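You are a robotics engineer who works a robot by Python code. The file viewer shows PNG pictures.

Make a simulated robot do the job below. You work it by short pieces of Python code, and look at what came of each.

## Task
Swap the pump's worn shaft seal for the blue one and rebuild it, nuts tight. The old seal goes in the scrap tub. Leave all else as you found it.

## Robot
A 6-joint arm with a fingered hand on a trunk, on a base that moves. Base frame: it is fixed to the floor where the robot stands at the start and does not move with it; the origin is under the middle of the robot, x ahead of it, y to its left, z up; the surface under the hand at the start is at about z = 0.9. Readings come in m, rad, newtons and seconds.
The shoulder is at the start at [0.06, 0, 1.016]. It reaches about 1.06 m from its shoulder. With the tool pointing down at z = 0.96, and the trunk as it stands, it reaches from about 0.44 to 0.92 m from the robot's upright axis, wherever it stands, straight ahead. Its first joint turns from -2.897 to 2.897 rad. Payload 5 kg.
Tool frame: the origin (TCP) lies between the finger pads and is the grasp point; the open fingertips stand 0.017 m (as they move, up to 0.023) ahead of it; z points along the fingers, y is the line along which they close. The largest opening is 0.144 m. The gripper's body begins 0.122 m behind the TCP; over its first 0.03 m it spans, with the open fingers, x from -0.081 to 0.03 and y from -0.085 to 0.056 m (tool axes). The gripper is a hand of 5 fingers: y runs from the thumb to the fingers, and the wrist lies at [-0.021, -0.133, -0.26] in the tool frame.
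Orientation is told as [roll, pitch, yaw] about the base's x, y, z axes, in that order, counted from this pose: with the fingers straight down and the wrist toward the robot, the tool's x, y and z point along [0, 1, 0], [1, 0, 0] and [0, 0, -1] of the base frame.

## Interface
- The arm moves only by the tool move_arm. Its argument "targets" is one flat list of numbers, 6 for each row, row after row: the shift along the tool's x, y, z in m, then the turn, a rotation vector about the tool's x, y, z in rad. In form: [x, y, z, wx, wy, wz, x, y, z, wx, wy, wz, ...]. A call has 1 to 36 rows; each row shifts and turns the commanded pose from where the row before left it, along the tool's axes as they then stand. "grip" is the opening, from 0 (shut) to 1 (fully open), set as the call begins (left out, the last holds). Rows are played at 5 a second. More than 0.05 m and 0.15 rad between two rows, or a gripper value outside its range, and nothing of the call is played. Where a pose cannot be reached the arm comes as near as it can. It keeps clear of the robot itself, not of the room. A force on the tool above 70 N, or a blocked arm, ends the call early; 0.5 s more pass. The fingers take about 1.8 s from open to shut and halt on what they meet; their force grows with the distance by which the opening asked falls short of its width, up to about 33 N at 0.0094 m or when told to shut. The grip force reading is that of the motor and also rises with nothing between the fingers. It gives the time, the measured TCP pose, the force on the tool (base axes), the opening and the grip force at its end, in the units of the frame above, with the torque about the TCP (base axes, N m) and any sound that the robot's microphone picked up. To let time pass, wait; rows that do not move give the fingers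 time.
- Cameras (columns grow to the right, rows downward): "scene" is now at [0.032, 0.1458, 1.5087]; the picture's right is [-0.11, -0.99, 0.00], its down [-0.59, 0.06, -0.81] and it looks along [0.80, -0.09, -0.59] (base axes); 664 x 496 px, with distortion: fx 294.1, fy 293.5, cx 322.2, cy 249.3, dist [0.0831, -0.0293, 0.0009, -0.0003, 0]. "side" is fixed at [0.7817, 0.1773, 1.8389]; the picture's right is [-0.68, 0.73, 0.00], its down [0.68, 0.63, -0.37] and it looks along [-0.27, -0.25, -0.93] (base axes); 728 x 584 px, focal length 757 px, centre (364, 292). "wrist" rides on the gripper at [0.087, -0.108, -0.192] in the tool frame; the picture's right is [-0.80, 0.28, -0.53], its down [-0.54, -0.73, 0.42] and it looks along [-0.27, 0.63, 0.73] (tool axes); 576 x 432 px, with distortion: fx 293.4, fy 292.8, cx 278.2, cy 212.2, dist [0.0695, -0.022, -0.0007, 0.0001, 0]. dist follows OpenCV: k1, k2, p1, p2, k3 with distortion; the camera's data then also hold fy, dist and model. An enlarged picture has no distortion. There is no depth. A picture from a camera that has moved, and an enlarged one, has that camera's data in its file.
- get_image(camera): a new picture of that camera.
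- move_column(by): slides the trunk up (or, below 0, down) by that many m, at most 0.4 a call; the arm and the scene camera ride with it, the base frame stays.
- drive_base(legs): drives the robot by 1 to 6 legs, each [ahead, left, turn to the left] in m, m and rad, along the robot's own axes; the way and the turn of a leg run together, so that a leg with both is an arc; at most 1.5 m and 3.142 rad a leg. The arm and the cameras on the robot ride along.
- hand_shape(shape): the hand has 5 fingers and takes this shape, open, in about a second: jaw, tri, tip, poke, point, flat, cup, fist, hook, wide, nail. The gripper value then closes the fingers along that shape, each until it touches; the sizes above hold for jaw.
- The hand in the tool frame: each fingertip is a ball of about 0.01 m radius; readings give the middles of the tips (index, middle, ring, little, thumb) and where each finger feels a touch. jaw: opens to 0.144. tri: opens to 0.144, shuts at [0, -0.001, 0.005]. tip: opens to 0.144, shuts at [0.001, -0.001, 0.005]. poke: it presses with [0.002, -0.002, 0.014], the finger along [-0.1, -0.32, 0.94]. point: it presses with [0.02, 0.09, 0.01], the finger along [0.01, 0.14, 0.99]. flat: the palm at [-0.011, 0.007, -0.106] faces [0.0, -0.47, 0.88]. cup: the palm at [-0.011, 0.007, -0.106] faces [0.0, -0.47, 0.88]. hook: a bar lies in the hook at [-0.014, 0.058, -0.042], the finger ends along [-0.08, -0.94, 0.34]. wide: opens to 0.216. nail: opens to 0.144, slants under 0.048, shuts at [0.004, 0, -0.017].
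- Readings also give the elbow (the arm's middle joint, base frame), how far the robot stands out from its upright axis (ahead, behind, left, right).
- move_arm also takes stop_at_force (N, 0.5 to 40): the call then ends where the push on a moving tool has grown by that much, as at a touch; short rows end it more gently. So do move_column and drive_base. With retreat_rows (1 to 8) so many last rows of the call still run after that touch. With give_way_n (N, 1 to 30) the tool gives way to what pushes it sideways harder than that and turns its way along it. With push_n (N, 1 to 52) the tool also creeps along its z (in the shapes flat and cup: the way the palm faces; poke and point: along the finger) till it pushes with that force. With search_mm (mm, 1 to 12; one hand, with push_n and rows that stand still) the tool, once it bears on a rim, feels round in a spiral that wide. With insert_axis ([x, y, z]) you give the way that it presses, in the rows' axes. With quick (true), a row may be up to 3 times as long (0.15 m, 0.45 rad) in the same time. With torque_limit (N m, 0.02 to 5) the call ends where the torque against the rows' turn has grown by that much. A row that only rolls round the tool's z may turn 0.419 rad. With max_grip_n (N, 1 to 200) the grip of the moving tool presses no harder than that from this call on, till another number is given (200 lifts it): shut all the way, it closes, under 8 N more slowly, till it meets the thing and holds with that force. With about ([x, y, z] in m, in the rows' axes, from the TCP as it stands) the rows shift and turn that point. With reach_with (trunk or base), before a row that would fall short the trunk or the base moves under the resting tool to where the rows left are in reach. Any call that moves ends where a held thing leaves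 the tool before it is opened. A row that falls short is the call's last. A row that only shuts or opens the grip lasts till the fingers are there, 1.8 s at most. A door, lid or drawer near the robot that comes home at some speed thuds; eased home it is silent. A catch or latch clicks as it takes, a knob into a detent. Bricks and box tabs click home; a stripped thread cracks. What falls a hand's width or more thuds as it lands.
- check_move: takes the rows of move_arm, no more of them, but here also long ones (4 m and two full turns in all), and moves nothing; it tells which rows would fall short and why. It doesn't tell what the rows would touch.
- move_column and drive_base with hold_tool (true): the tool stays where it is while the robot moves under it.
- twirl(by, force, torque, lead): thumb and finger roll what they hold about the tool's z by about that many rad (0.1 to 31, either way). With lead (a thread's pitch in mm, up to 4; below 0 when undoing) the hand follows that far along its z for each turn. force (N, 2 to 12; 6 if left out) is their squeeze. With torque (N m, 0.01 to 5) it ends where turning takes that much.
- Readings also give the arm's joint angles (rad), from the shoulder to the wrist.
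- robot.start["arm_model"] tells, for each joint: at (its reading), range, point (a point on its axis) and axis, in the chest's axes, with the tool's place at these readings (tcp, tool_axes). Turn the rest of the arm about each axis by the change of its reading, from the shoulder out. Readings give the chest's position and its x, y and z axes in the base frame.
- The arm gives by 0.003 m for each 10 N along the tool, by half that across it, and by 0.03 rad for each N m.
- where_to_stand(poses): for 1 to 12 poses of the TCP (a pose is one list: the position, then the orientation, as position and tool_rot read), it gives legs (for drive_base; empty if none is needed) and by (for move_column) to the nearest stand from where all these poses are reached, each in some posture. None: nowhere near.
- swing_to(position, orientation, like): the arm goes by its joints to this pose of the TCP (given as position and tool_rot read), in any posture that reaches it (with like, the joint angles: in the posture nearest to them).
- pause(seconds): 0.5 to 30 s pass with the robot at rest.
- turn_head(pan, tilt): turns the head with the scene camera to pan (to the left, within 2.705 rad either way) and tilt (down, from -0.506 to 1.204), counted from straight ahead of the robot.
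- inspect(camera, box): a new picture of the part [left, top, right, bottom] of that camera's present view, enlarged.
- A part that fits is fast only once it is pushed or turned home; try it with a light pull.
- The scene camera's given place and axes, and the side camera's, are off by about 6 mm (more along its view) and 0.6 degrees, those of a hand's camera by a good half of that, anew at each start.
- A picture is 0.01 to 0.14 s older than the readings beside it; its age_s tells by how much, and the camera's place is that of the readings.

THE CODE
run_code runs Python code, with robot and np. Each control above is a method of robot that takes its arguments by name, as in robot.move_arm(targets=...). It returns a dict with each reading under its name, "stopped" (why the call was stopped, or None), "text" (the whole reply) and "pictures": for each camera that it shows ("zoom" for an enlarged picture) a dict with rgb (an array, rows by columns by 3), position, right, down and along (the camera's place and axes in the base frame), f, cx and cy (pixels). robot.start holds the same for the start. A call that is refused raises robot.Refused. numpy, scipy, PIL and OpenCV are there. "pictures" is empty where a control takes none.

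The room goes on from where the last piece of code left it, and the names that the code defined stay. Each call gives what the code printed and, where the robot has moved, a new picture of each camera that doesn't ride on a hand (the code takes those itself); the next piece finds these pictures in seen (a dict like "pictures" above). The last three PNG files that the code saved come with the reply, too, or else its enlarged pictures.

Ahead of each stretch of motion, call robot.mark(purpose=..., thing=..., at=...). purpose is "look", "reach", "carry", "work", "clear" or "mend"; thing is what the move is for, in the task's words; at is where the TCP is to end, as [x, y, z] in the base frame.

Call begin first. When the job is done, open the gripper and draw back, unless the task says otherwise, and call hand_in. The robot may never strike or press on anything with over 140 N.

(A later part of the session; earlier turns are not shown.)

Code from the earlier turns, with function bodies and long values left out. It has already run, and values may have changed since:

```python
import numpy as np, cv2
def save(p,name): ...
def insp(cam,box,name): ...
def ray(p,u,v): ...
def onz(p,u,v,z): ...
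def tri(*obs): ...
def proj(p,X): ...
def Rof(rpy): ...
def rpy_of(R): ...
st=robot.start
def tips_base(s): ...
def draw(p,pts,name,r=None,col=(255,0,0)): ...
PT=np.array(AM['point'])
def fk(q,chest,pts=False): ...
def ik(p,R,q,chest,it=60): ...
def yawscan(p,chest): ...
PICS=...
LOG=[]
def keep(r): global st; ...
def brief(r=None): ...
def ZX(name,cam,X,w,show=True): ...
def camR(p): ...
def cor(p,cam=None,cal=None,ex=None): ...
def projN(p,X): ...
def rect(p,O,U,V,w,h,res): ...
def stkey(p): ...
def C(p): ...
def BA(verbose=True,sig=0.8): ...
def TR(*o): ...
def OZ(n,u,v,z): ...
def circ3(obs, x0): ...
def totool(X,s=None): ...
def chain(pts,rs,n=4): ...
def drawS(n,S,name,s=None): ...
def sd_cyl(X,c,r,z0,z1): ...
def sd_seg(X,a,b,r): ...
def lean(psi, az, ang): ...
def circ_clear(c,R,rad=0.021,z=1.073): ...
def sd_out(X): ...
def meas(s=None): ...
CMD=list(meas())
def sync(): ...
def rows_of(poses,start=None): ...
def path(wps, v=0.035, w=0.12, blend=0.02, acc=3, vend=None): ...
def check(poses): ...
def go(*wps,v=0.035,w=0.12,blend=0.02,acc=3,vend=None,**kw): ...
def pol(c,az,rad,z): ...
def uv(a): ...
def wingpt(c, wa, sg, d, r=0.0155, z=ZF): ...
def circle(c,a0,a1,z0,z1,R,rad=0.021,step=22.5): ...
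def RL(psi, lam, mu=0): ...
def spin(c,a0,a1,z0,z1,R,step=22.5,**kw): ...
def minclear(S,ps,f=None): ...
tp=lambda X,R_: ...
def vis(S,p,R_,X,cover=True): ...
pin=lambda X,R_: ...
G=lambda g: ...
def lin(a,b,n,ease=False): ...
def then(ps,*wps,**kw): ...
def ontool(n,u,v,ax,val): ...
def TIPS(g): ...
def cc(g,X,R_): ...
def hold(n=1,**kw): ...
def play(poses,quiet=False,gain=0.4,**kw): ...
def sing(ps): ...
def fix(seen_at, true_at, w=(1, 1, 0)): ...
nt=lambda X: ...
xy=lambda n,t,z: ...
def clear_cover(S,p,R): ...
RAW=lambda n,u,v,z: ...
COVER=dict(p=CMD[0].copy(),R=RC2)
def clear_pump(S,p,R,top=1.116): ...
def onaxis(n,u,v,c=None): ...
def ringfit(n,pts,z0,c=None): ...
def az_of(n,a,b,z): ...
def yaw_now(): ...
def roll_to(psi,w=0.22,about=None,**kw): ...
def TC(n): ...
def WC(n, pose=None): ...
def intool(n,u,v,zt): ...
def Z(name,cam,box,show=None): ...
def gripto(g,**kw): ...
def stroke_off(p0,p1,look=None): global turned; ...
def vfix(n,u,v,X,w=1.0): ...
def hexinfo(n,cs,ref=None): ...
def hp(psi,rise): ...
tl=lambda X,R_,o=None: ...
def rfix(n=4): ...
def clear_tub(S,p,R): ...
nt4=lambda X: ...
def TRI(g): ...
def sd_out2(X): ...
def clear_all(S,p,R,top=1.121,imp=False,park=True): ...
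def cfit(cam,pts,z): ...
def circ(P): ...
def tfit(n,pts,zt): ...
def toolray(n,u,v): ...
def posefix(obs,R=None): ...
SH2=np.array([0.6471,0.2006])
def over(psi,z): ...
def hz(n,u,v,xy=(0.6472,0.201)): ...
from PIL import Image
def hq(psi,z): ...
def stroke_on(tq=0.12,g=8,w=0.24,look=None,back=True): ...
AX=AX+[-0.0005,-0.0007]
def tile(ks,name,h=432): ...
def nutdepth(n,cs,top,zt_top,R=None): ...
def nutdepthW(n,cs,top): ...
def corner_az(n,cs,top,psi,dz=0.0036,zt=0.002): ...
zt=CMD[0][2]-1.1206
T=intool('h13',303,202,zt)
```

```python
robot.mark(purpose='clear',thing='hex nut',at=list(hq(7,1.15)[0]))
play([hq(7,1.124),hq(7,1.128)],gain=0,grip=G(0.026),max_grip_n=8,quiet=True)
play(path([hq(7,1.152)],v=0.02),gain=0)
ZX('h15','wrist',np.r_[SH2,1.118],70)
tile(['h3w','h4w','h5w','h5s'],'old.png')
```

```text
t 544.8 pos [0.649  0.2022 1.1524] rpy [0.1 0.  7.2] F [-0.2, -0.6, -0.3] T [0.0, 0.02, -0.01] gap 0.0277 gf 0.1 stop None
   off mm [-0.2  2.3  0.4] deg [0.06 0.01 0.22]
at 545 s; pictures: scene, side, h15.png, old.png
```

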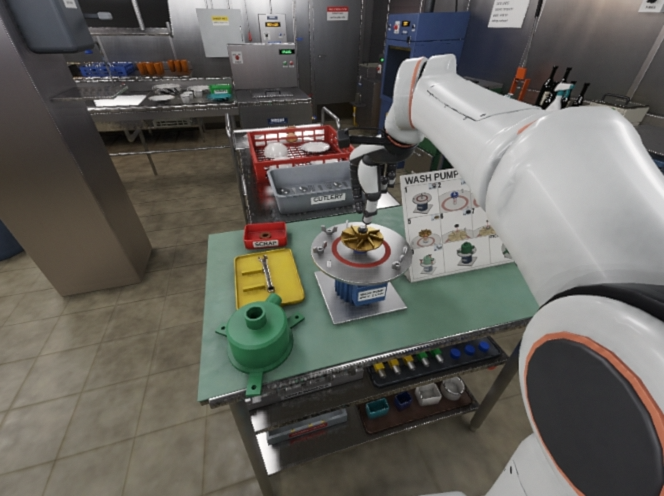

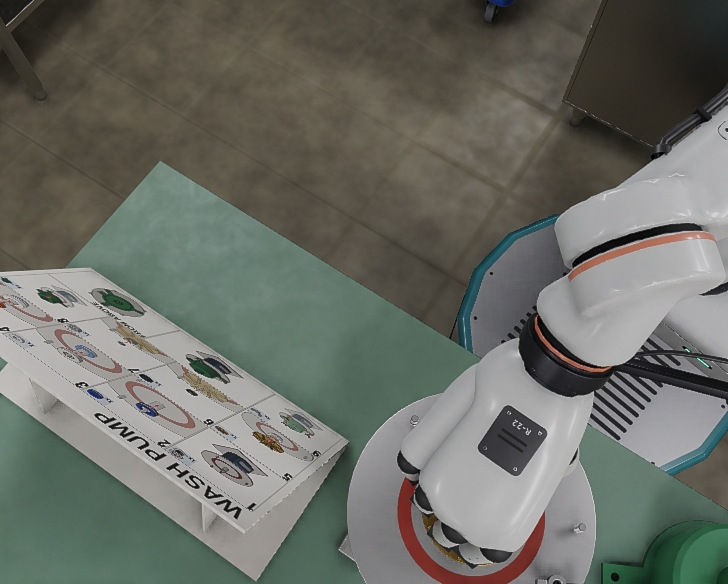

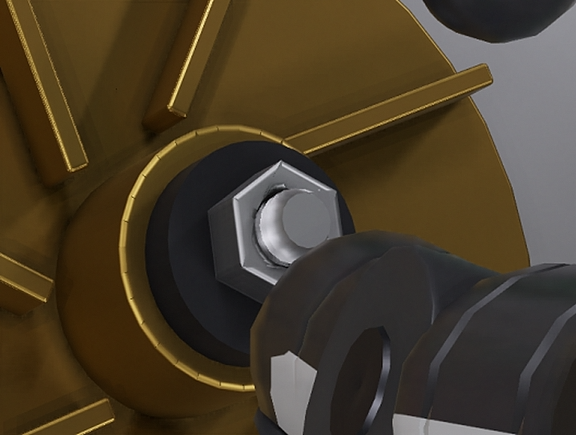

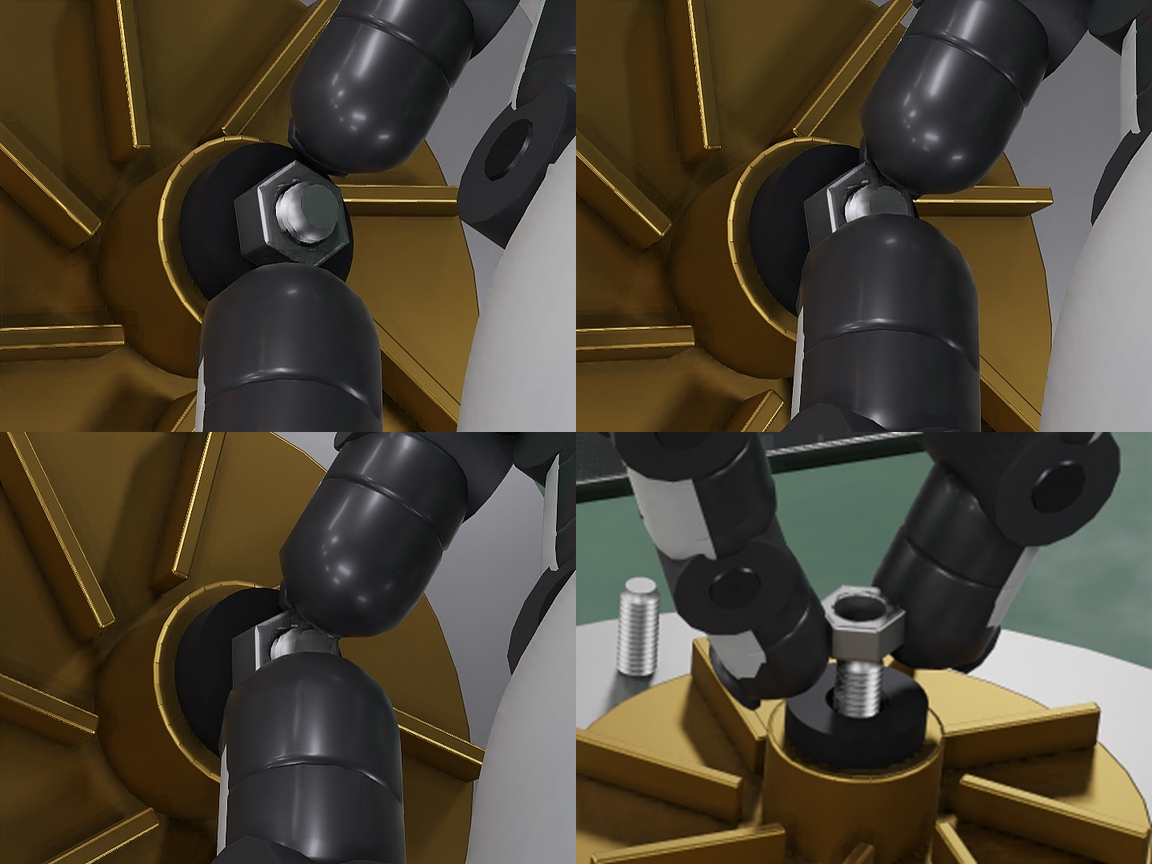

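```python
for l in LOG:
    if l.get('shape')=='nail' and l['time']<205:
        print(l['time'],l['position'],l['finger_gap'],l['grasp_force'],l['ft_force'],'tips',l['fingertips'][0],l['fingertips'][4],'touch',l.get('touch') and [t for t in l['touch'] if t])
for k in ('h3w','h4w','h5w','h5z','h6z'): print(k,PICS[k].get('cmd'),PICS[k].get('tcp'),[x for x in PICS[k] if x not in('rgb',)])
zt=CMD[0][2]-1.1206
print(corner_az('h15',[(243,266),(234,196),(280,161),(335,194)],(306,219),7,zt=zt),intool('h15',306,219,zt))
```

```text
158.9 [0.6454, 0.1994, 1.1582] 0.1305 0.1 [-0.5, 0.2, -1.1] tips [0.0002, 0.0813, 0.0036] [0.0007, -0.0818, 0.0025] touch None
163.4 [0.6482, 0.1969, 1.1351] 0.0288 0.9 [-0.2, 0.2, -0.5] tips [0.0038, 0.0232, -0.0165] [0.003, -0.025, -0.0176] touch None
164.7 [0.6446, 0.1963, 1.1129] 0.0158 0.0 [0.7, -0.6, -0.3] tips [0.0036, 0.0187, -0.0156] [0.0031, -0.0196, -0.0177] touch None
167.2 [0.6451, 0.1961, 1.103] 0.017 0.1 [0.7, 0.0, 1.6] tips [0.0037, 0.0198, -0.016] [0.0029, -0.0203, -0.0172] touch [[0.0029, 0.0127, -0.0053]]
168.4 [0.6447, 0.1966, 1.1019] 0.0132 11.8 [0.8, 0.1, -0.1] tips [0.0035, 0.0187, -0.0152] [0.0035, -0.0185, -0.0179] touch [[0.0022, 0.0118, -0.0058], [0.0042, -0.0097, -0.0067]]
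169.2 [0.6446, 0.1966, 1.102] 0.0127 12.0 [1.4, -2.1, -0.8] tips [0.0035, 0.0187, -0.0152] [0.0035, -0.0185, -0.0179] touch [[0.0027, 0.0118, -0.0061], [0.0047, -0.0101, -0.0077]]
170.6 [0.6448, 0.1963, 1.1054] 0.0095 6.1 [0.2, -0.9, -0.9] tips [0.0044, 0.0145, -0.0172] [0.0041, -0.0148, -0.0197] touch [[0.0028, 0.0068, -0.0091], [0.0019, -0.0057, -0.0086]]
171.7 [0.645, 0.1965, 1.1059] 0.0072 20.0 [1.4, -1.6, 3.5] tips [0.0045, 0.0138, -0.0159] [0.0025, -0.0136, -0.0179] touch [[0.0023, 0.0059, -0.0076], [0.0022, -0.006, -0.0075]]
173.6 [0.6466, 0.195, 1.1064] 0.0047 32.6 [1.5, -0.7, 4.5] tips [0.0045, 0.0138, -0.0159] [0.0025, -0.0136, -0.0179] touch [[0.0044, 0.0069, -0.0074], [0.0021, -0.0057, -0.0068]]
174.3 [0.6469, 0.1948, 1.1063] 0.0057 11.1 [1.9, -0.3, 2.1] tips [0.0045, 0.0138, -0.0159] [0.0044, -0.0142, -0.0184] touch [[0.0063, 0.0066, -0.0085], [0.0023, -0.0058, -0.0063]]
195.7 [0.6482, 0.2007, 1.1086] 0.0145 0.1 [0.1, -0.2, 0.7] tips [0.0041, 0.0179, -0.0155] [0.0029, -0.0178, -0.0183] touch None
196.2 [0.6485, 0.1972, 1.1071] 0.0184 0.0 [-0.2, 0.4, 0.4] tips [0.0043, 0.0205, -0.0161] [0.0035, -0.0211, -0.0185] touch None
198.8 [0.6424, 0.2009, 1.1075] 0.0185 0.0 [-0.4, 0.3, -0.5] tips [0.0043, 0.0205, -0.0161] [0.0035, -0.0211, -0.0185] touch None
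200.2 [0.6427, 0.1985, 1.1068] 0.0055 8.1 [0.9, -2.3, 1.4] tips [0.0049, 0.0135, -0.0157] [0.0028, -0.0141, -0.0179] touch [[0.0035, 0.006, -0.0076], [0.0015, -0.0064, -0.0069]]
203.7 [0.6509, 0.2005, 1.1082] 0.0052 9.0 [6.5, 0.6, 4.9] tips [0.0049, 0.0135, -0.0157] [0.0024, -0.0144, -0.0176] touch [[0.0013, 0.0056, -0.0062], [-0.0005, -0.0066, -0.0064]]
204.4 [0.6493, 0.2013, 1.1077] 0.0074 0.1 [0.2, -0.2, -0.2] tips [0.0049, 0.0143, -0.0155] [0.0018, -0.0163, -0.0179] touch None
h3w None None ['position', 'right', 'down', 'along', 'f', 'cx', 'cy', 'age_s', 'cam', 'st']
h4w None None ['position', 'right', 'down', 'along', 'f', 'cx', 'cy', 'age_s', 'cam', 'st']
h5w None None ['position', 'right', 'down', 'along', 'f', 'cx', 'cy', 'age_s', 'cam', 'st']
h5z None None ['position', 'right', 'down', 'along', 'f', 'cx', 'cy', 'age_s', 'cam', 'st']
h6z None None ['position', 'right', 'down', 'along', 'f', 'cx', 'cy', 'age_s', 'cam', 'st']
(array([7.5, 7.4, 7.2, 7. ]), array([-62.3,  -1.6,  57.1, 121.1]), array([39.3, 38.6, 39.9, 35.9])) [-0.001  -0.0026  0.0314]
at 545 s; pictures: none, as the robot has not moved
```

```python
robot.mark(purpose='reach',thing='hex nut',at=[0.6471,0.1965,1.1055])
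keep(robot.hand_shape(shape='nail'))
NL=np.array([0.0036,0.0,0.0])
# shaft axis in commanded coordinates, from the last wrist picture
AX=(CMD[0]+CMD[1]@np.array([-0.0006,-0.0024,0]))[:2];print(AX)
play(path([hq(8,1.14)],v=0.005),gain=0,grip=G(0.0135),quiet=True)
play(path([hq(8,1.121)],v=0.012),gain=0)
ZX('h16','wrist',np.r_[SH2,1.122],70)
ZX('h16s','scene',np.r_[SH2,1.122],40)
print(st['fingertips'])
```

```text
[0.6469 0.1991]
t 548.5 pos [0.6479 0.1969 1.1211] rpy [-0.1  0.1  8.3] F [-0.4, -0.6, -0.4] T [-0.04, 0.02, -0.01] gap 0.0158 gf 0.0 stop None
   off mm [0.5 1.4 0.1] deg [-0.13  0.1   0.25]
[[0.0043, 0.0173, -0.0163], [-0.0119, -0.0062, -0.0677], [-0.0355, -0.0103, -0.0787], [-0.0523, -0.0106, -0.088], [0.0029, -0.0195, -0.0178]]
at 548 s; pictures: scene, side, h16.png, h16s.png
```

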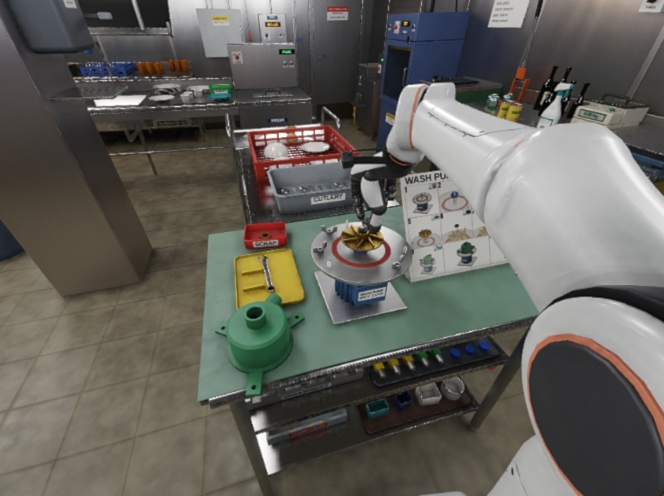

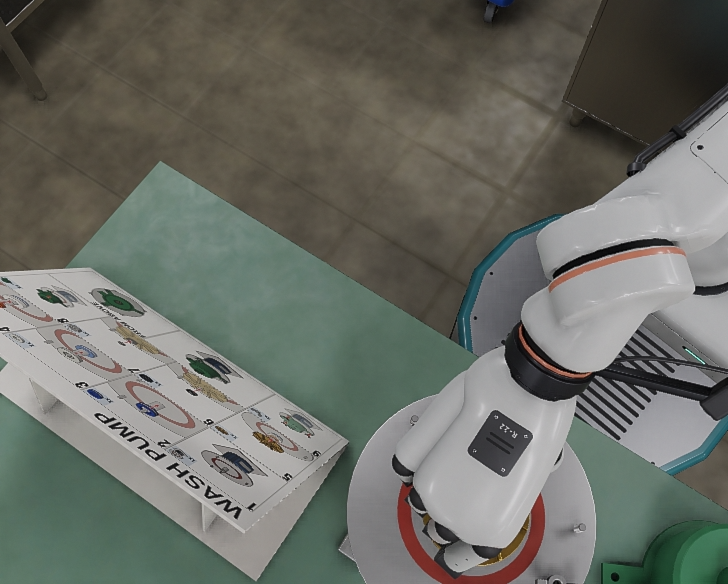

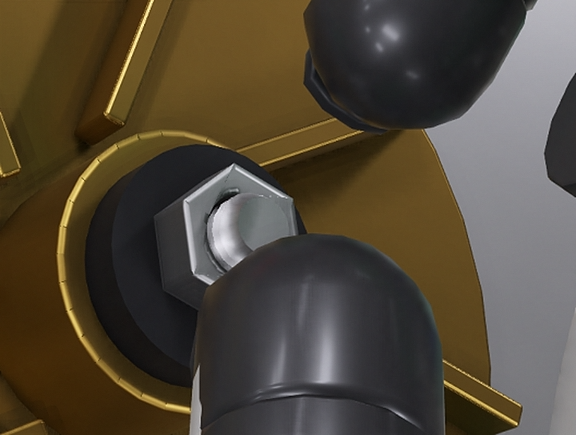

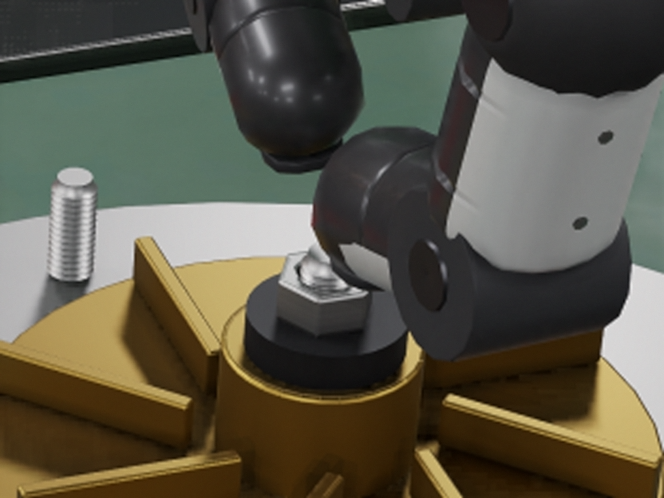

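```python
print('now',intool('h16',263,222,0.0005),intool('h16',263,222,0.002))
try:
    print('then',intool('h4w',314,206,-0.0147),intool('h5z',341,208,-0.0145))
except Exception as e: print(e)
print(corner_az('h16',[(193,274),(184,200),(233,163),(293,198)],(263,222),8.2,zt=0.001))
```

```text
now [0.0035 0.0004 0.0005] [0.0029 0.0013 0.002 ]
then [ 0.0045  0.0015 -0.0147] [ 0.0043  0.0015 -0.0145]
(array([7.9, 7.4, 7.1, 7.3]), array([-62.2,  -3.9,  57.7, 121.8]), array([40.4, 42.1, 40.5, 36.4]))
at 548 s; pictures: none, as the robot has not moved
```

```python
NL=np.array([0.0036,0.0003,0.0]);AX=(CMD[0]+CMD[1]@np.array([0.0033,0.0006,0]))[:2]
play([hq(9,z) for z in (1.118,1.114,1.110,1.107,1.1052,1.104)],gain=0,grip=G(0.0103),stop_at_force=2.5)
print(CMD[0],st['fingertips'][0],st['fingertips'][4])
ZX('h17','wrist',np.r_[SH2,1.118],70)
```

```text
t 549.9 pos [0.6481 0.1963 1.1051] rpy [-0.1  0.1  9.2] F [-1.1, 0.9, 0.2] T [0.02, 0.03, -0.03] gap 0.0117 gf 0.1 stop None
   off mm [0.3 1.1 1.1] deg [-0.13  0.09  0.22]
[0.6478 0.1952 1.104 ] [0.0038, 0.0164, -0.016] [0.0028, -0.0166, -0.0181]
at 550 s; pictures: scene, side, h17.png
```

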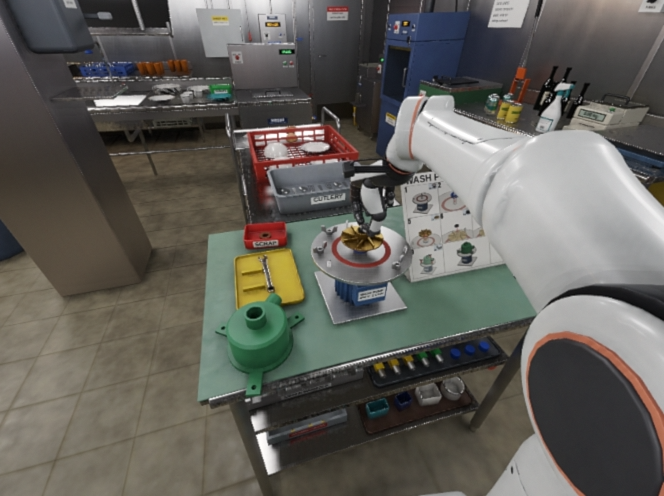

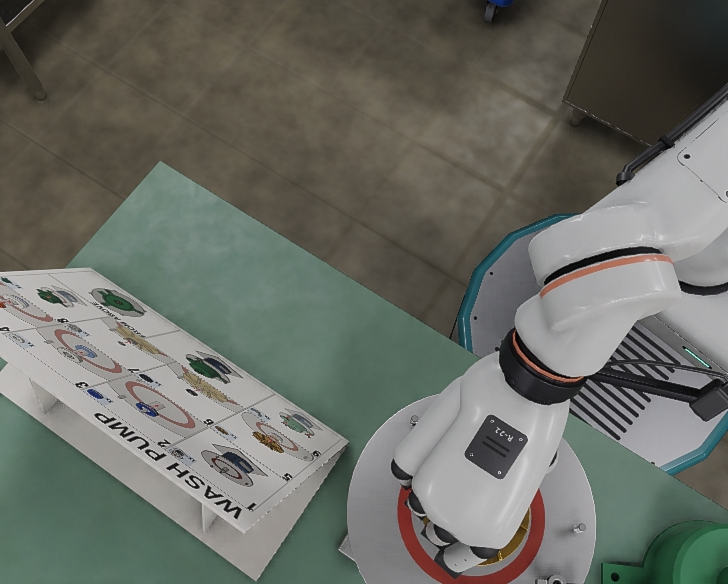

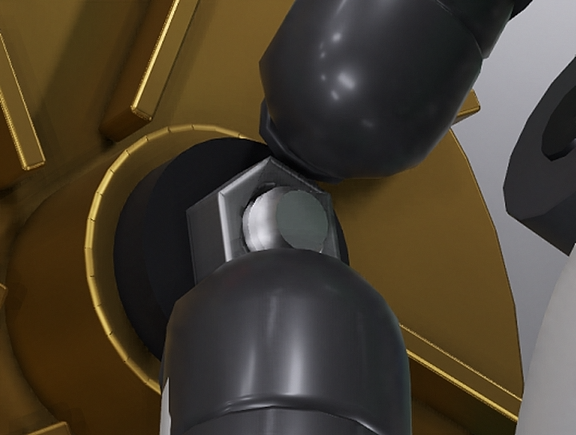

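```python
robot.mark(purpose='work',thing='hex nut',at=list(hq(-35,1.104)[0]))
play([hq(9,1.1035)]*3,gain=0,grip=0,max_grip_n=28)
ZX('h18','wrist',np.r_[SH2,1.118],70)
if st['grasp_force']>15 and st['finger_gap']>0.003:
    roll_to(-16,w=0.05,torque_limit=0.18)
    print(st['stopped'],st['ft_torque'],st['grasp_force'],st['text'].split('head pan')[-1])
    ZX('h19','wrist',np.r_[SH2,1.118],70)
```

```text
t 551.4 pos [0.6479 0.1967 1.1057] rpy [-0.1  0.1  9.2] F [0.0, 2.5, 2.1] T [-0.03, -0.03, 0.03] gap 0.0059 gf 19.7 stop None
   off mm [0.1 1.5 2.2] deg [-0.13  0.09  0.22]
    mean force: [1.03, 1.19, 2.2] | touch: [[0.0018, 0.0072, -0.0078], -, -, -, [0.0003, -0.0059, -0.0075]]
roll -16.0 t 553.9 F [1.2, 2.6, 4.4] Tz 0.05 gap 0.0046 off [-0.7  2.3  1.4] None [[0.0015, 0.0069, -0.0068], [0.0004, -0.0052, -0.0089]]
None [-0.01, 0.0, 0.05] 28.1 , tilt: [-0.099, 0.658]
at 554 s; pictures: scene, side, h18.png, h19.png
```

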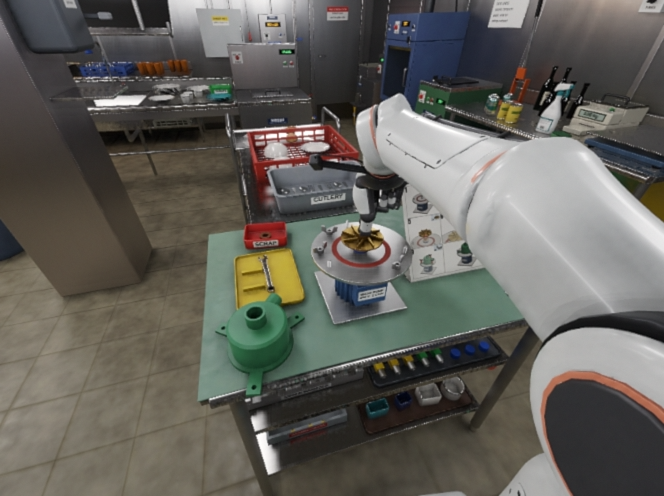

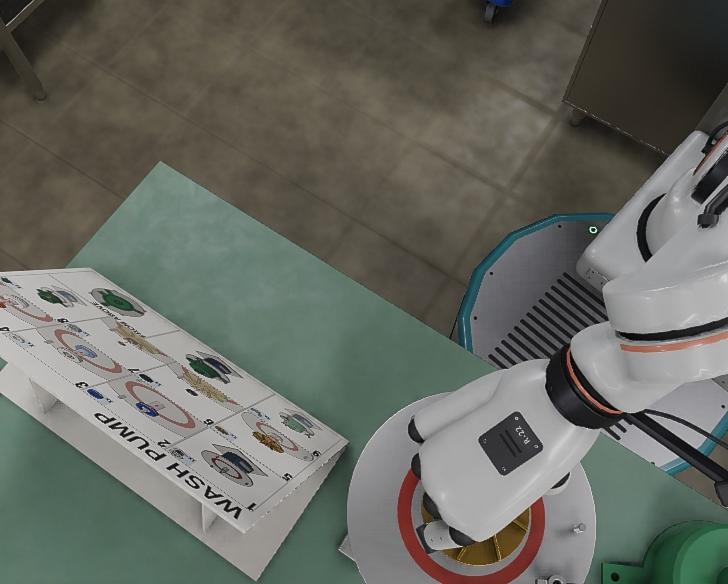

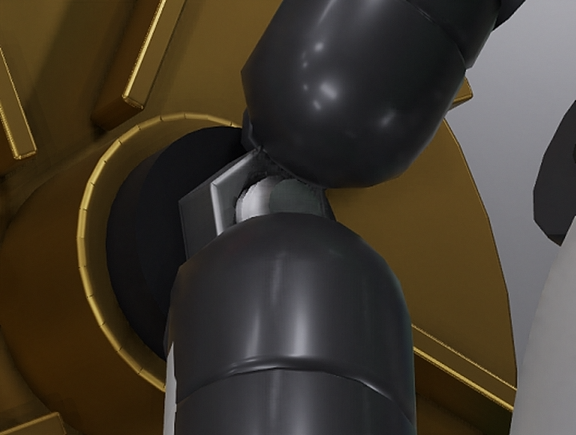

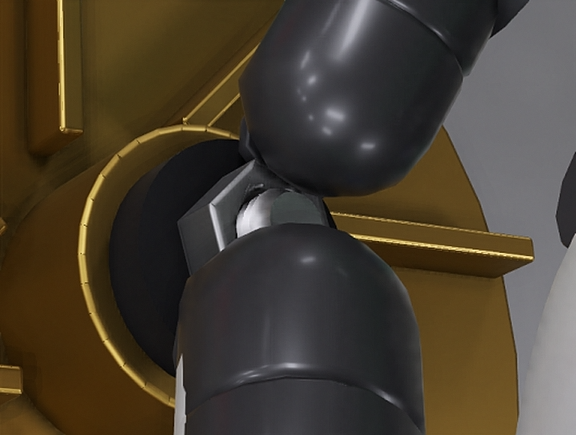

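```python
roll_to(-50,w=0.06,torque_limit=0.12)
print(st['stopped'],st['ft_torque'],st['grasp_force'],st['text'].split('head pan')[-1])
ZX('h20','wrist',np.r_[SH2,1.118],70)
```

```text
roll -50.0 t 556.6 F [0.3, 1.4, 5.0] Tz 0.17 gap 0.0037 off [-0.7  0.7  2.1] None [[0.0023, 0.0072, -0.0075], [0.0046, -0.0072, -0.0063]]
None [-0.03, 0.01, 0.17] 28.3 , tilt: [-0.099, 0.658]
at 557 s; pictures: scene, side, h20.png
```

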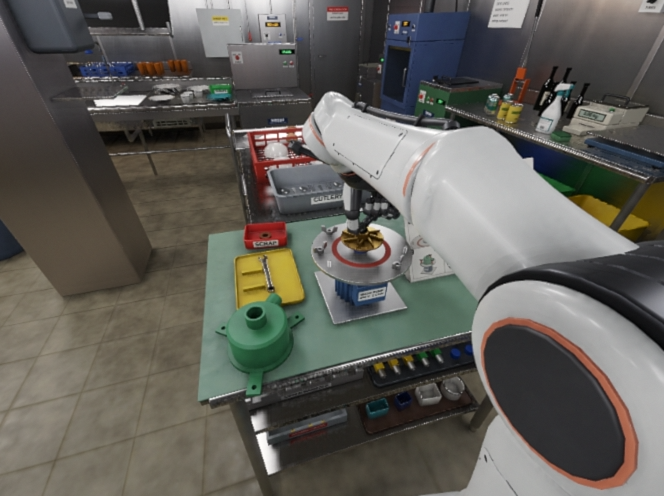

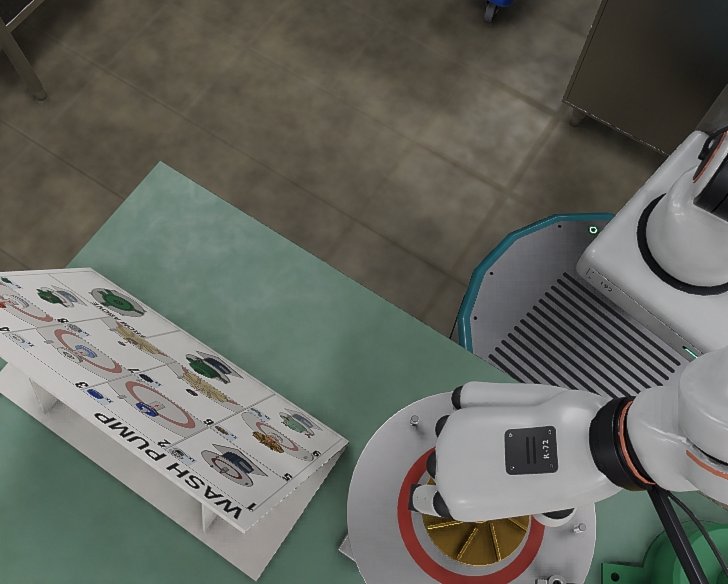

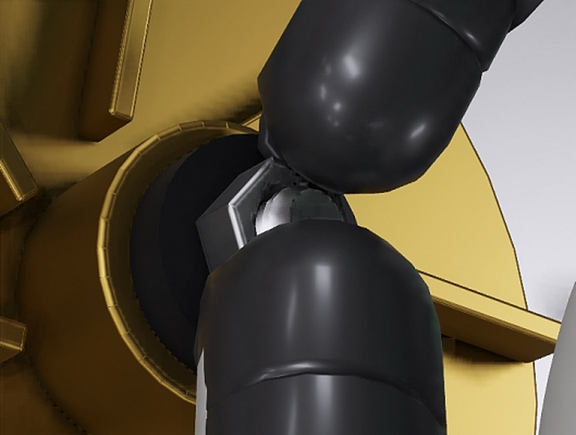

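```python
def edge_az(n,a,b,psi,zt=-0.0115):
    A=intool(n,*a,zt);B=intool(n,*b,zt);d=B-A;ang=np.degrees(np.arctan2(d[1],d[0]))
    return round(np.linalg.norm(d)*1e3,1),round((psi+90-ang)%60,1)
print('h17',edge_az('h17',(218,191),(270,156),9.2),edge_az('h17',(218,191),(227,260),9.2))
print('h18',edge_az('h18',(210,182),(255,149),9.2),edge_az('h18',(210,182),(218,232),9.2))
print('h19',edge_az('h19',(209,204),(255,160),-16),edge_az('h19',(209,204),(220,250),-16))
print('h20',edge_az('h20',(228,207),(272,158),-50),edge_az('h20',(228,207),(240,248),-50))
print('h5z',edge_az('h5z',(222,173),(300,135),3.2),edge_az('h5z',(222,173),(224,258),3.2))
print('h4w',edge_az('h4w',(254,190),(290,166),-20.5))
```

```text
h17 (np.float64(7.4), np.float64(37.7)) (np.float64(6.7), np.float64(38.6))
h18 (np.float64(6.6), np.float64(39.6)) (np.float64(4.8), np.float64(40.5))
h19 (np.float64(7.4), np.float64(20.4)) (np.float64(4.5), np.float64(20.6))
h20 (np.float64(7.6), np.float64(50.1)) (np.float64(4.0), np.float64(50.1))
h5z (np.float64(7.1), np.float64(25.4)) (np.float64(5.7), np.float64(25.6))
h4w (np.float64(7.0), np.float64(7.9))
at 557 s; pictures: none, as the robot has not moved
```

```python
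roll_to(-61,w=0.04,torque_limit=0.08)
print(st['stopped'],st['ft_torque'],st['grasp_force'],st['text'].split('head pan')[-1])
ZX('h21','wrist',np.r_[SH2,1.118],70)
```

```text
roll -61.0 t 558.2 F [-3.8, -0.3, 5.3] Tz 0.19 gap 0.0035 off [-0.4  0.   2.9] None [[0.0035, 0.0064, -0.0075], [0.0068, -0.0083, -0.0071]]
None [0.0, -0.07, 0.19] 28.0 , tilt: [-0.099, 0.658]
at 558 s; pictures: scene, side, h21.png
```

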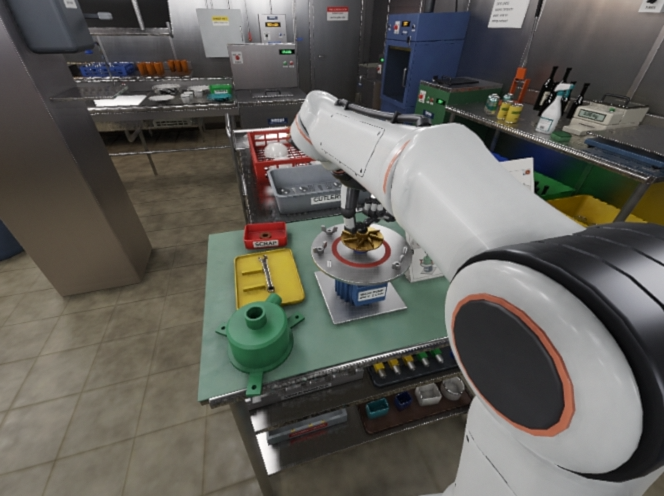

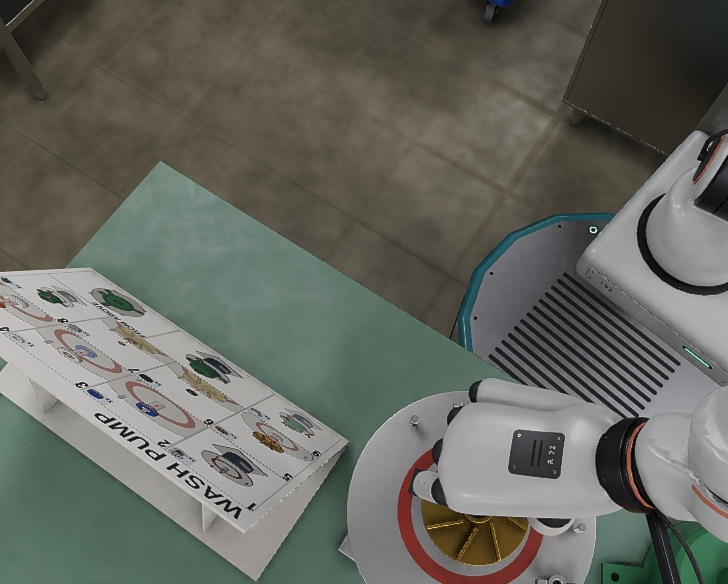

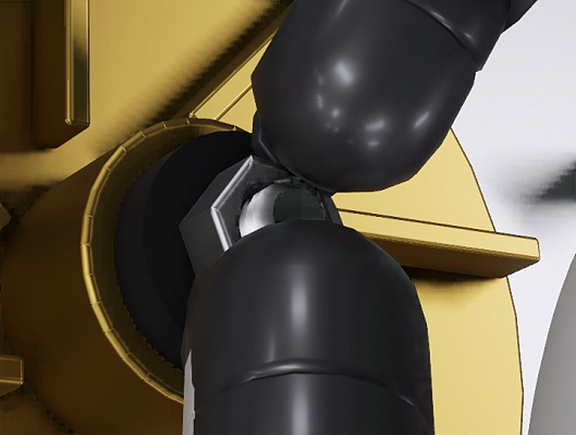

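```python
print('h21',edge_az('h21',(211,208),(252,156),-61),edge_az('h21',(211,208),(225,250),-61))
print(st['text'])
```

```text
h21 (np.float64(7.5), np.float64(42.3)) (np.float64(4.1), np.float64(41.8))
time: 558.2
position: [0.6439, 0.1974, 1.1064]
tool_rot: [0.005, -0.008, -1.056]
ft_force: [-3.8, -0.3, 5.3]
ft_torque: [0.0, -0.07, 0.19]
finger_gap: 0.0035
grasp_force: 28.0
shape: nail
fingertips: [[0.0054, 0.0131, -0.0147], [-0.0118, -0.0019, -0.0841], [-0.0364, -0.0057, -0.0933], [-0.0536, -0.0072, -0.1007], [0.0018, -0.0143, -0.0173]]
touch: [[0.0035, 0.0064, -0.0075], -, -, -, [0.0068, -0.0083, -0.0071]]
joint angles: [-0.22, 0.063, 0.0, 1.606, -1.107, 1.564, 0.937]
elbow: [0.1558, 0.2142, 1.3658]
joints allow a turn about the tool's z of: [1.047, -2.967]
trunk travel left (down, up): [-0.425, 0.165]
robot x, y, heading: [0.0361, 0.2047, 0.004]
stands out: [0.663, 0.319, 0.319, 0.319]
chest position: [0.0348, 0.2016, 1.0156]
chest axes: [[1.0, 0.0, -0.0002], [0.0, 1.0, -0.0006], [0.0002, 0.0006, 1.0]]
head pan, tilt: [-0.099, 0.658]
at 558 s; pictures: none, as the robot has not moved
```

```python
robot.mark(purpose='clear',thing='hex nut',at=list(hq(-58,1.15)[0]))
play([hq(-60,1.105),hq(-59,1.106)],gain=0,grip=G(0.020),max_grip_n=25,quiet=True)
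R40=COVER['R']
ps=path([hq(-58,1.135),(np.array([0.625,0.245,1.175]),RL(-40,0))],v=0.03,blend=0.02)
play(ps,gain=0)
ZX('h22','wrist',np.r_[SH2,1.118],70)
robot.mark(purpose='reach',thing='cover',at=list(COVER['p']))
keep(robot.hand_shape(shape='tri'))
cp=COVER['p']
ps=path([(np.array([0.54,0.39,1.15]),RL(18,0)),(np.array([cp[0],cp[1],1.09]),R40),(np.array([cp[0],cp[1],1.04]),R40)],v=0.04,w=0.13,blend=0.03)
print(len(ps),minclear(TRI(0.07),ps,lambda S,p,R:clear_all(S,p,R,park=False)));check(ps);sing(ps)
```

```text
t 561.0 pos [0.624  0.2479 1.1735] rpy [ -0.1   0.1 -39.7] F [0.2, 0.4, 0.6] T [0.0, -0.02, 0.0] gap 0.021 gf 0.1 stop None
   off mm [-1.   2.9 -1.5] deg [-0.01  0.08  0.29]
14 19.8
check: every row is in reach
fingertips at the last pose, as now bent (base frame): [[0.549, 0.521, 1.034], [0.563, 0.5, 1.034], [0.51, 0.427, 1.118], [0.519, 0.414, 1.128], [0.432, 0.408, 1.036]]
Traceback (most recent call last):
  File "code188", line 12, in <module>
    print(len(ps),minclear(TRI(0.07),ps,lambda S,p,R:clear_all(S,p,R,park=False)));check(ps);sing(ps)
                                                                                             ~~~~^^^^
  File "code54", line 11, in sing
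    for p,R_ in ps: q,e,s=ik(p,R_,q,chest);o.append((s if e<1e-3 else -1,q[1],q[5]))
                          ~~^^^^^^^^^^^^^^
  File "code7", line 21, in ik
    pp,RR,P,A=fk(q,chest,True)
              ~~^^^^^^^^^^^^^^
  File "code7", line 13, in fk
    a=AX[i]/np.linalg.norm(AX[i]);P.append(R@PT[i]+t+chest);A.append(R@a)
                                                                     ~^~
ValueError: matmul: Input operand 1 does not have enough dimensions (has 0, gufunc core with signature (n?,k),(k,m?)->(n?,m?) requires 1)
at 562 s; pictures: scene, side, h22.png
```

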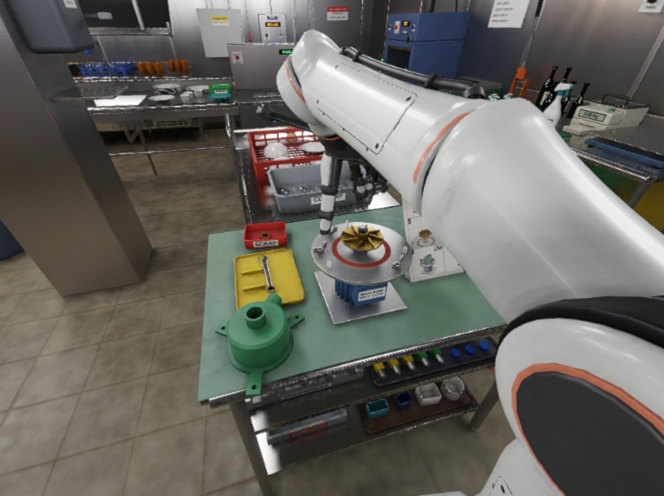

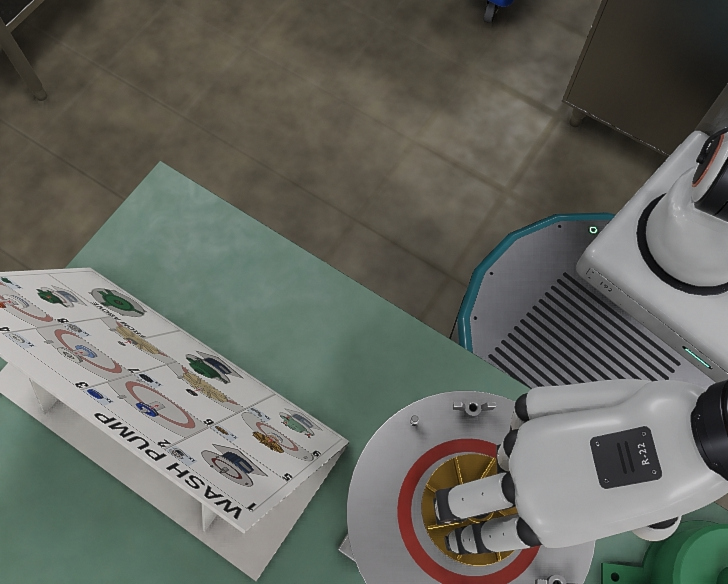

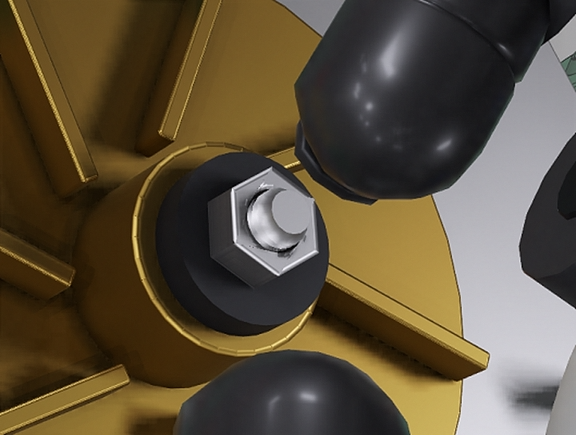

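```python
am=robot.start['arm_model']
print(type(am), list(am.keys()) if isinstance(am,dict) else am)
SAX=AX.copy()
js=am['joints'] if isinstance(am,dict) and 'joints' in am else None
print(js[0] if js else '', PT[:2])
print(nutdepth('h22',[(230,191),(270,168),(314,198),(318,253),(278,276),(235,244)],(293,212),CMD[0][2]-1.1206))
```

```text
<class 'dict'> ['at', 'range', 'point', 'axis', 'slides', 'tcp', 'tool_axes']
 [[ 0.0597  0.     -0.1714]
 [ 0.0597  0.      0.0003]]
(np.float64(4.53), array([0.09, 0.07]), 'r', np.float64(7.49), 'corner in tool', np.float64(4.3), 'top', array([-0.0219,  0.048 ,  0.0544]))
at 562 s; pictures: none, as the robot has not moved
```

```python
AX=np.array(am['axis'],float);print(AX.shape,PT.shape)
def hq(psi,z):
    R=RL(psi,0);return (np.r_[SAX,z]-R@NL,R)
sing(ps)
play(ps,gain=0,grip=G(0.062),max_grip_n=25)
Z('k1','wrist',[0,0,576,432])
ZX('k2','wrist',np.array([0.5025,0.4575,1.0]),130)
```

```text
(7, 3) (7, 3)
min s,q2,q6 [ 0.077 -0.292  0.804]
t 567.2 pos [0.4944 0.4598 1.039 ] rpy [-0.1  0.1 40. ] F [0.3, -0.8, 0.1] T [-0.05, -0.02, 0.03] gap 0.0621 gf 0.1 stop None
   off mm [-1.1 -0.1 -1. ] deg [-0.08  0.01  0.05]
at 567 s; pictures: scene, side, k2.png
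```

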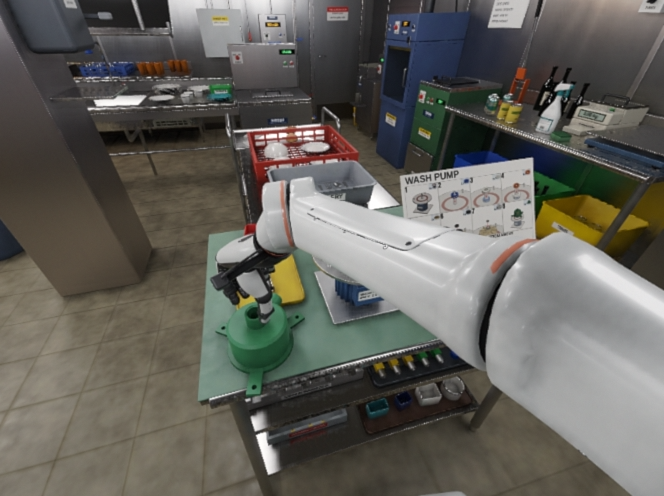

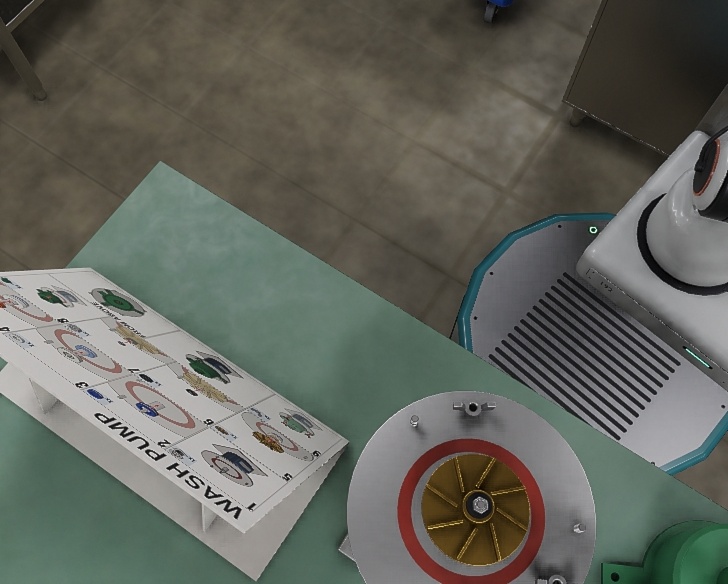

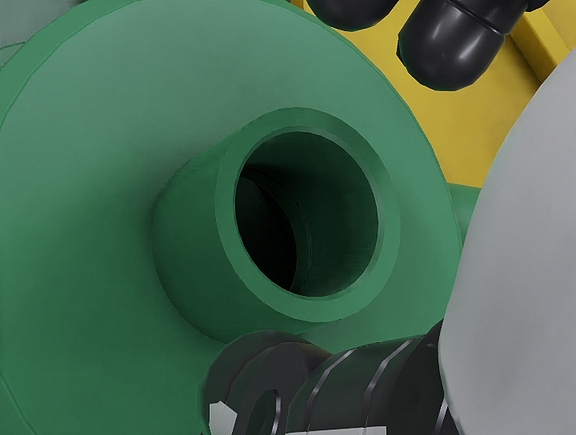

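```python
for zt in (0.029,0.030,0.031):
    print(tfit('k2',[(215,205),(236,140),(300,107),(370,143),(401,215),(385,285),(322,322),(245,280)],zt),tfit('k2',[(235,205),(251,153),(297,131),(351,158),(378,218),(364,272),(318,297),(258,266)],zt)[:2])
for l in LOG:
    if l.get('shape')=='tri' and l['time']<160:
        print(l['time'],l['position'],np.round(np.degrees(l['tool_rot']),1),l['finger_gap'],l['grasp_force'],l['ft_force'],l['ft_torque'],'touch',l.get('touch') and [t for t in l['touch'] if t])
Image.fromarray(PICS['k1']['rgb']).save('k1.png')
```

```text
(array([-0.0081,  0.0052]), np.float64(0.0219), array([ 0.3, -0.2,  0. ,  0. ,  0. , -0.1,  0.1, -0.2])) (array([-0.0074,  0.0045]), np.float64(0.0169))
(array([-0.0085,  0.0057]), np.float64(0.022), array([ 0.3, -0.2,  0. ,  0. ,  0. , -0.1,  0.1, -0.2])) (array([-0.0078,  0.005 ]), np.float64(0.017))
(array([-0.0089,  0.0062]), np.float64(0.0221), array([ 0.3, -0.2,  0. ,  0. ,  0. , -0.1,  0.1, -0.2])) (array([-0.0082,  0.0055]), np.float64(0.017))
138.8 [0.6462, 0.1982, 1.1948] [ -0.1  -0.1 -15. ] 0.1316 0.0 [-0.5, 0.0, -0.2] [-0.02, -0.05, 0.0] touch None
142.7 [0.6446, 0.2052, 1.1488] [ -0.1  -0.1 -15. ] 0.0643 0.1 [0.0, -1.0, 0.1] [0.03, -0.01, 0.05] touch None
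144.8 [0.6444, 0.2049, 1.148] [ -0.1  -0.2 -14.9] 0.0352 24.9 [-0.2, 1.8, -0.2] [-0.03, -0.02, 0.13] touch [[0.0072, 0.0212, 0.0053], [-0.013, 0.0243, 0.005], [0.0007, -0.0166, 0.0041]]
146.4 [0.646, 0.2049, 1.1703] [ -0.1  -0.1 -15. ] 0.0342 24.3 [0.4, -0.9, -4.0] [0.01, 0.02, 0.01] touch [[0.0074, 0.0203, 0.0049], [-0.013, 0.0247, 0.0052], [0.0017, -0.0162, 0.0041]]
151.4 [0.4943, 0.4588, 1.0099] [ 0.1 -0.1 40.2] 0.0343 24.8 [0.3, 0.1, -3.8] [0.02, 0.03, -0.04] touch [[0.0075, 0.0204, 0.0046], [-0.013, 0.0244, 0.0041], [0.0006, -0.0154, 0.0037]]
153.2 [0.4958, 0.459, 0.9982] [-0.1 -0.2 40.2] 0.0343 25.1 [-0.1, 0.1, -3.1] [-0.01, -0.01, 0.01] touch [[0.0078, 0.0206, 0.005], [-0.0129, 0.0243, 0.0055], [-0.0005, -0.015, 0.0034]]
154.9 [0.4965, 0.4583, 0.9968] [-0.1 -0.2 40.2] 0.0616 0.1 [0.0, 0.5, -0.3] [-0.02, -0.03, -0.01] touch None
158.1 [0.6454, 0.1987, 1.1592] [0.  0.  0.2] 0.0616 0.1 [-0.8, -0.5, 0.9] [0.02, -0.01, 0.0] touch None
at 567 s; pictures: k1.png
```

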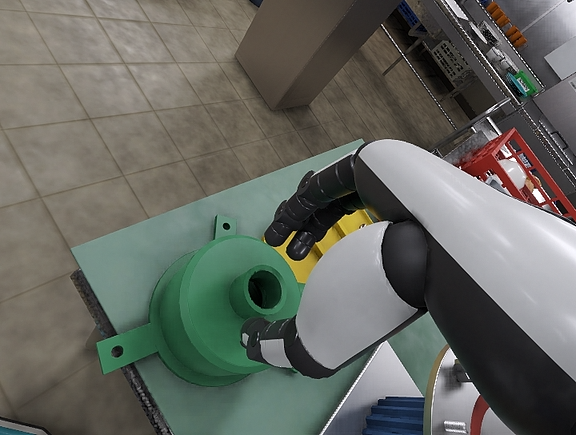

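```python
pg=np.array([cp[0],cp[1],0.998])+R40@np.array([-0.0072,0.0038,0])
robot.mark(purpose='reach',thing='cover',at=list(pg))
play(path([(pg+[0,0,0.028],R40),(pg,R40)],v=0.016),gain=0,stop_at_force=5)
gripto(0,max_grip_n=25)
if st['grasp_force']<20: hold(1)
brief();print(st['touch'])
Z('k3','wrist',[0,0,576,432])
Image.fromarray(PICS['k3']['rgb']).save('k3.png')
```

```text
t 569.4 pos [0.5018 0.4581 0.9966] rpy [-0.1  0.1 40. ] F [1.0, 0.2, 0.4] T [0.03, 0.01, -0.01] gap 0.0622 gf 0.1 stop None
   off mm [-1.2  1.3 -1.4] deg [-0.08  0.01  0.05]
    touch: [-, -, -, -, [0.0042, -0.0471, 0.017]]
t 571.5 pos [0.5012 0.4577 0.9969] rpy [ 0.   0.1 40. ] F [-1.2, -0.4, 0.8] T [-0.02, 0.07, -0.02] gap 0.035 gf 25.2 stop None
   off mm [-1.8  0.9 -1.1] deg [-0.04  0.04  0.05]
    mean force: [-1.08, -0.63, 0.84] | touch: [[0.0079, 0.0204, 0.0051], [-0.01, 0.0212, 0.005], -, -, [-0.0002, -0.0196, 0.0053]]
t 571.5 pos [0.5012 0.4577 0.9969] rpy [ 0.   0.1 40. ] F [-1.2, -0.4, 0.8] T [-0.02, 0.07, -0.02] gap 0.035 gf 25.2 stop None
[[0.0079, 0.0204, 0.0051], [-0.01, 0.0212, 0.005], None, None, [-0.0002, -0.0196, 0.0053]]
at 572 s; pictures: scene, side, k3.png
```

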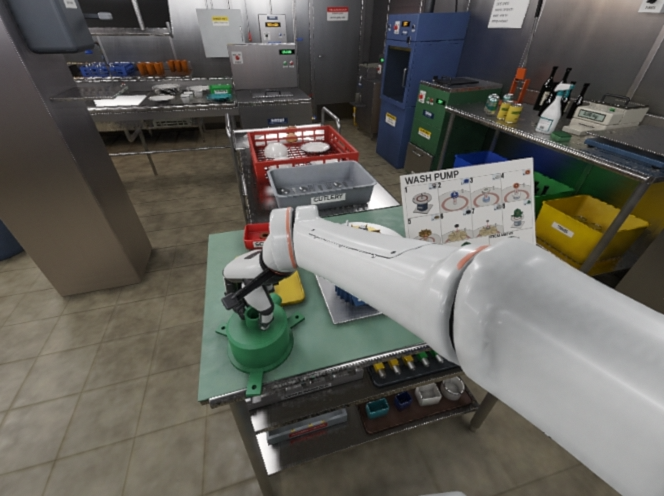

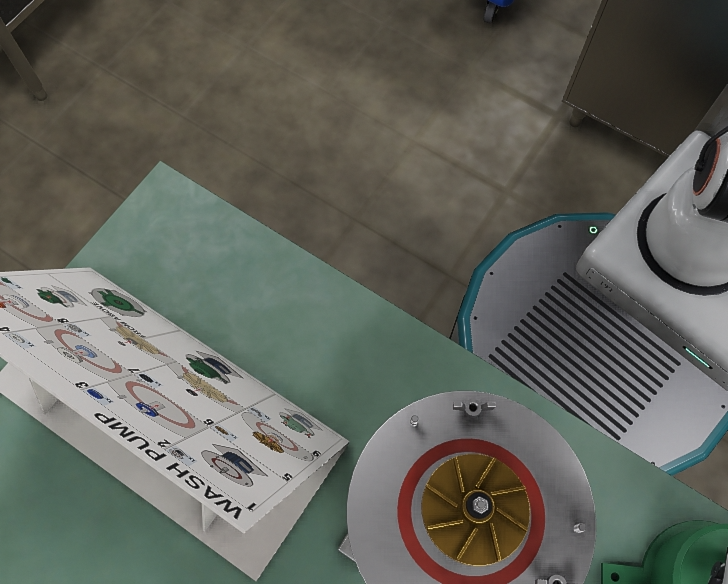

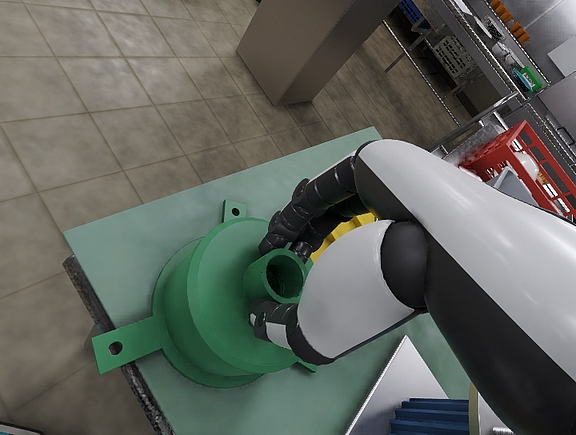

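```python
RC=RL(-15,0)
p=CMD[0].copy()
TC0=np.array([0.6471,0.2006,0])-RC@np.array([-0.001,0.0015,0])
robot.mark(purpose='carry',thing='cover',at=[TC0[0],TC0[1],1.149])
wps=[(p+[0,0,0.10],R40),(np.array([0.515,0.437,1.215]),RL(28,0)),(np.array([0.59,0.30,1.255]),RL(2,0)),(np.array([TC0[0],TC0[1],1.255]),RC),(np.array([TC0[0],TC0[1],1.225]),RC)]
ps=path(wps,v=0.032,w=0.1,blend=0.03,acc=4)
print(len(ps));check(ps);sing(ps)
for q in ps: print(np.round(q[0],3),round(np.linalg.norm(q[0][:2]-SH2),3),round(q[0][2]-0.097,3))
```

```text
20
check: every row is in reach
fingertips at the last pose, as now bent (base frame): [[0.674, 0.209, 1.22], [0.67, 0.184, 1.22], [0.628, 0.171, 1.312], [0.623, 0.156, 1.32], [0.62, 0.21, 1.221]]
min s,q2,q6 [ 0.07  -0.274  0.706]
[0.503 0.457 1.006] 0.294 0.909
[0.503 0.457 1.021] 0.294 0.924
[0.503 0.457 1.044] 0.294 0.947
[0.503 0.457 1.075] 0.294 0.978
[0.504 0.455 1.105] 0.292 1.008
[0.507 0.45  1.136] 0.287 1.039
[0.51  0.445 1.166] 0.281 1.069
[0.513 0.44  1.195] 0.274 1.098
[0.521 0.425 1.216] 0.258 1.119
[0.535 0.401 1.225] 0.23 1.128
[0.549 0.375 1.233] 0.2 1.136
[0.563 0.349 1.241] 0.17 1.144
[0.577 0.323 1.248] 0.141 1.151
[0.592 0.297 1.254] 0.111 1.157
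[0.607 0.27  1.255] 0.08 1.158
[0.622 0.243 1.255] 0.049 1.158
[0.637 0.218 1.253] 0.02 1.156
[0.644 0.205 1.245] 0.005 1.148
[0.646 0.202 1.233] 0.002 1.136
[0.646 0.202 1.225] 0.002 1.128
at 572 s; pictures: scene, side
```

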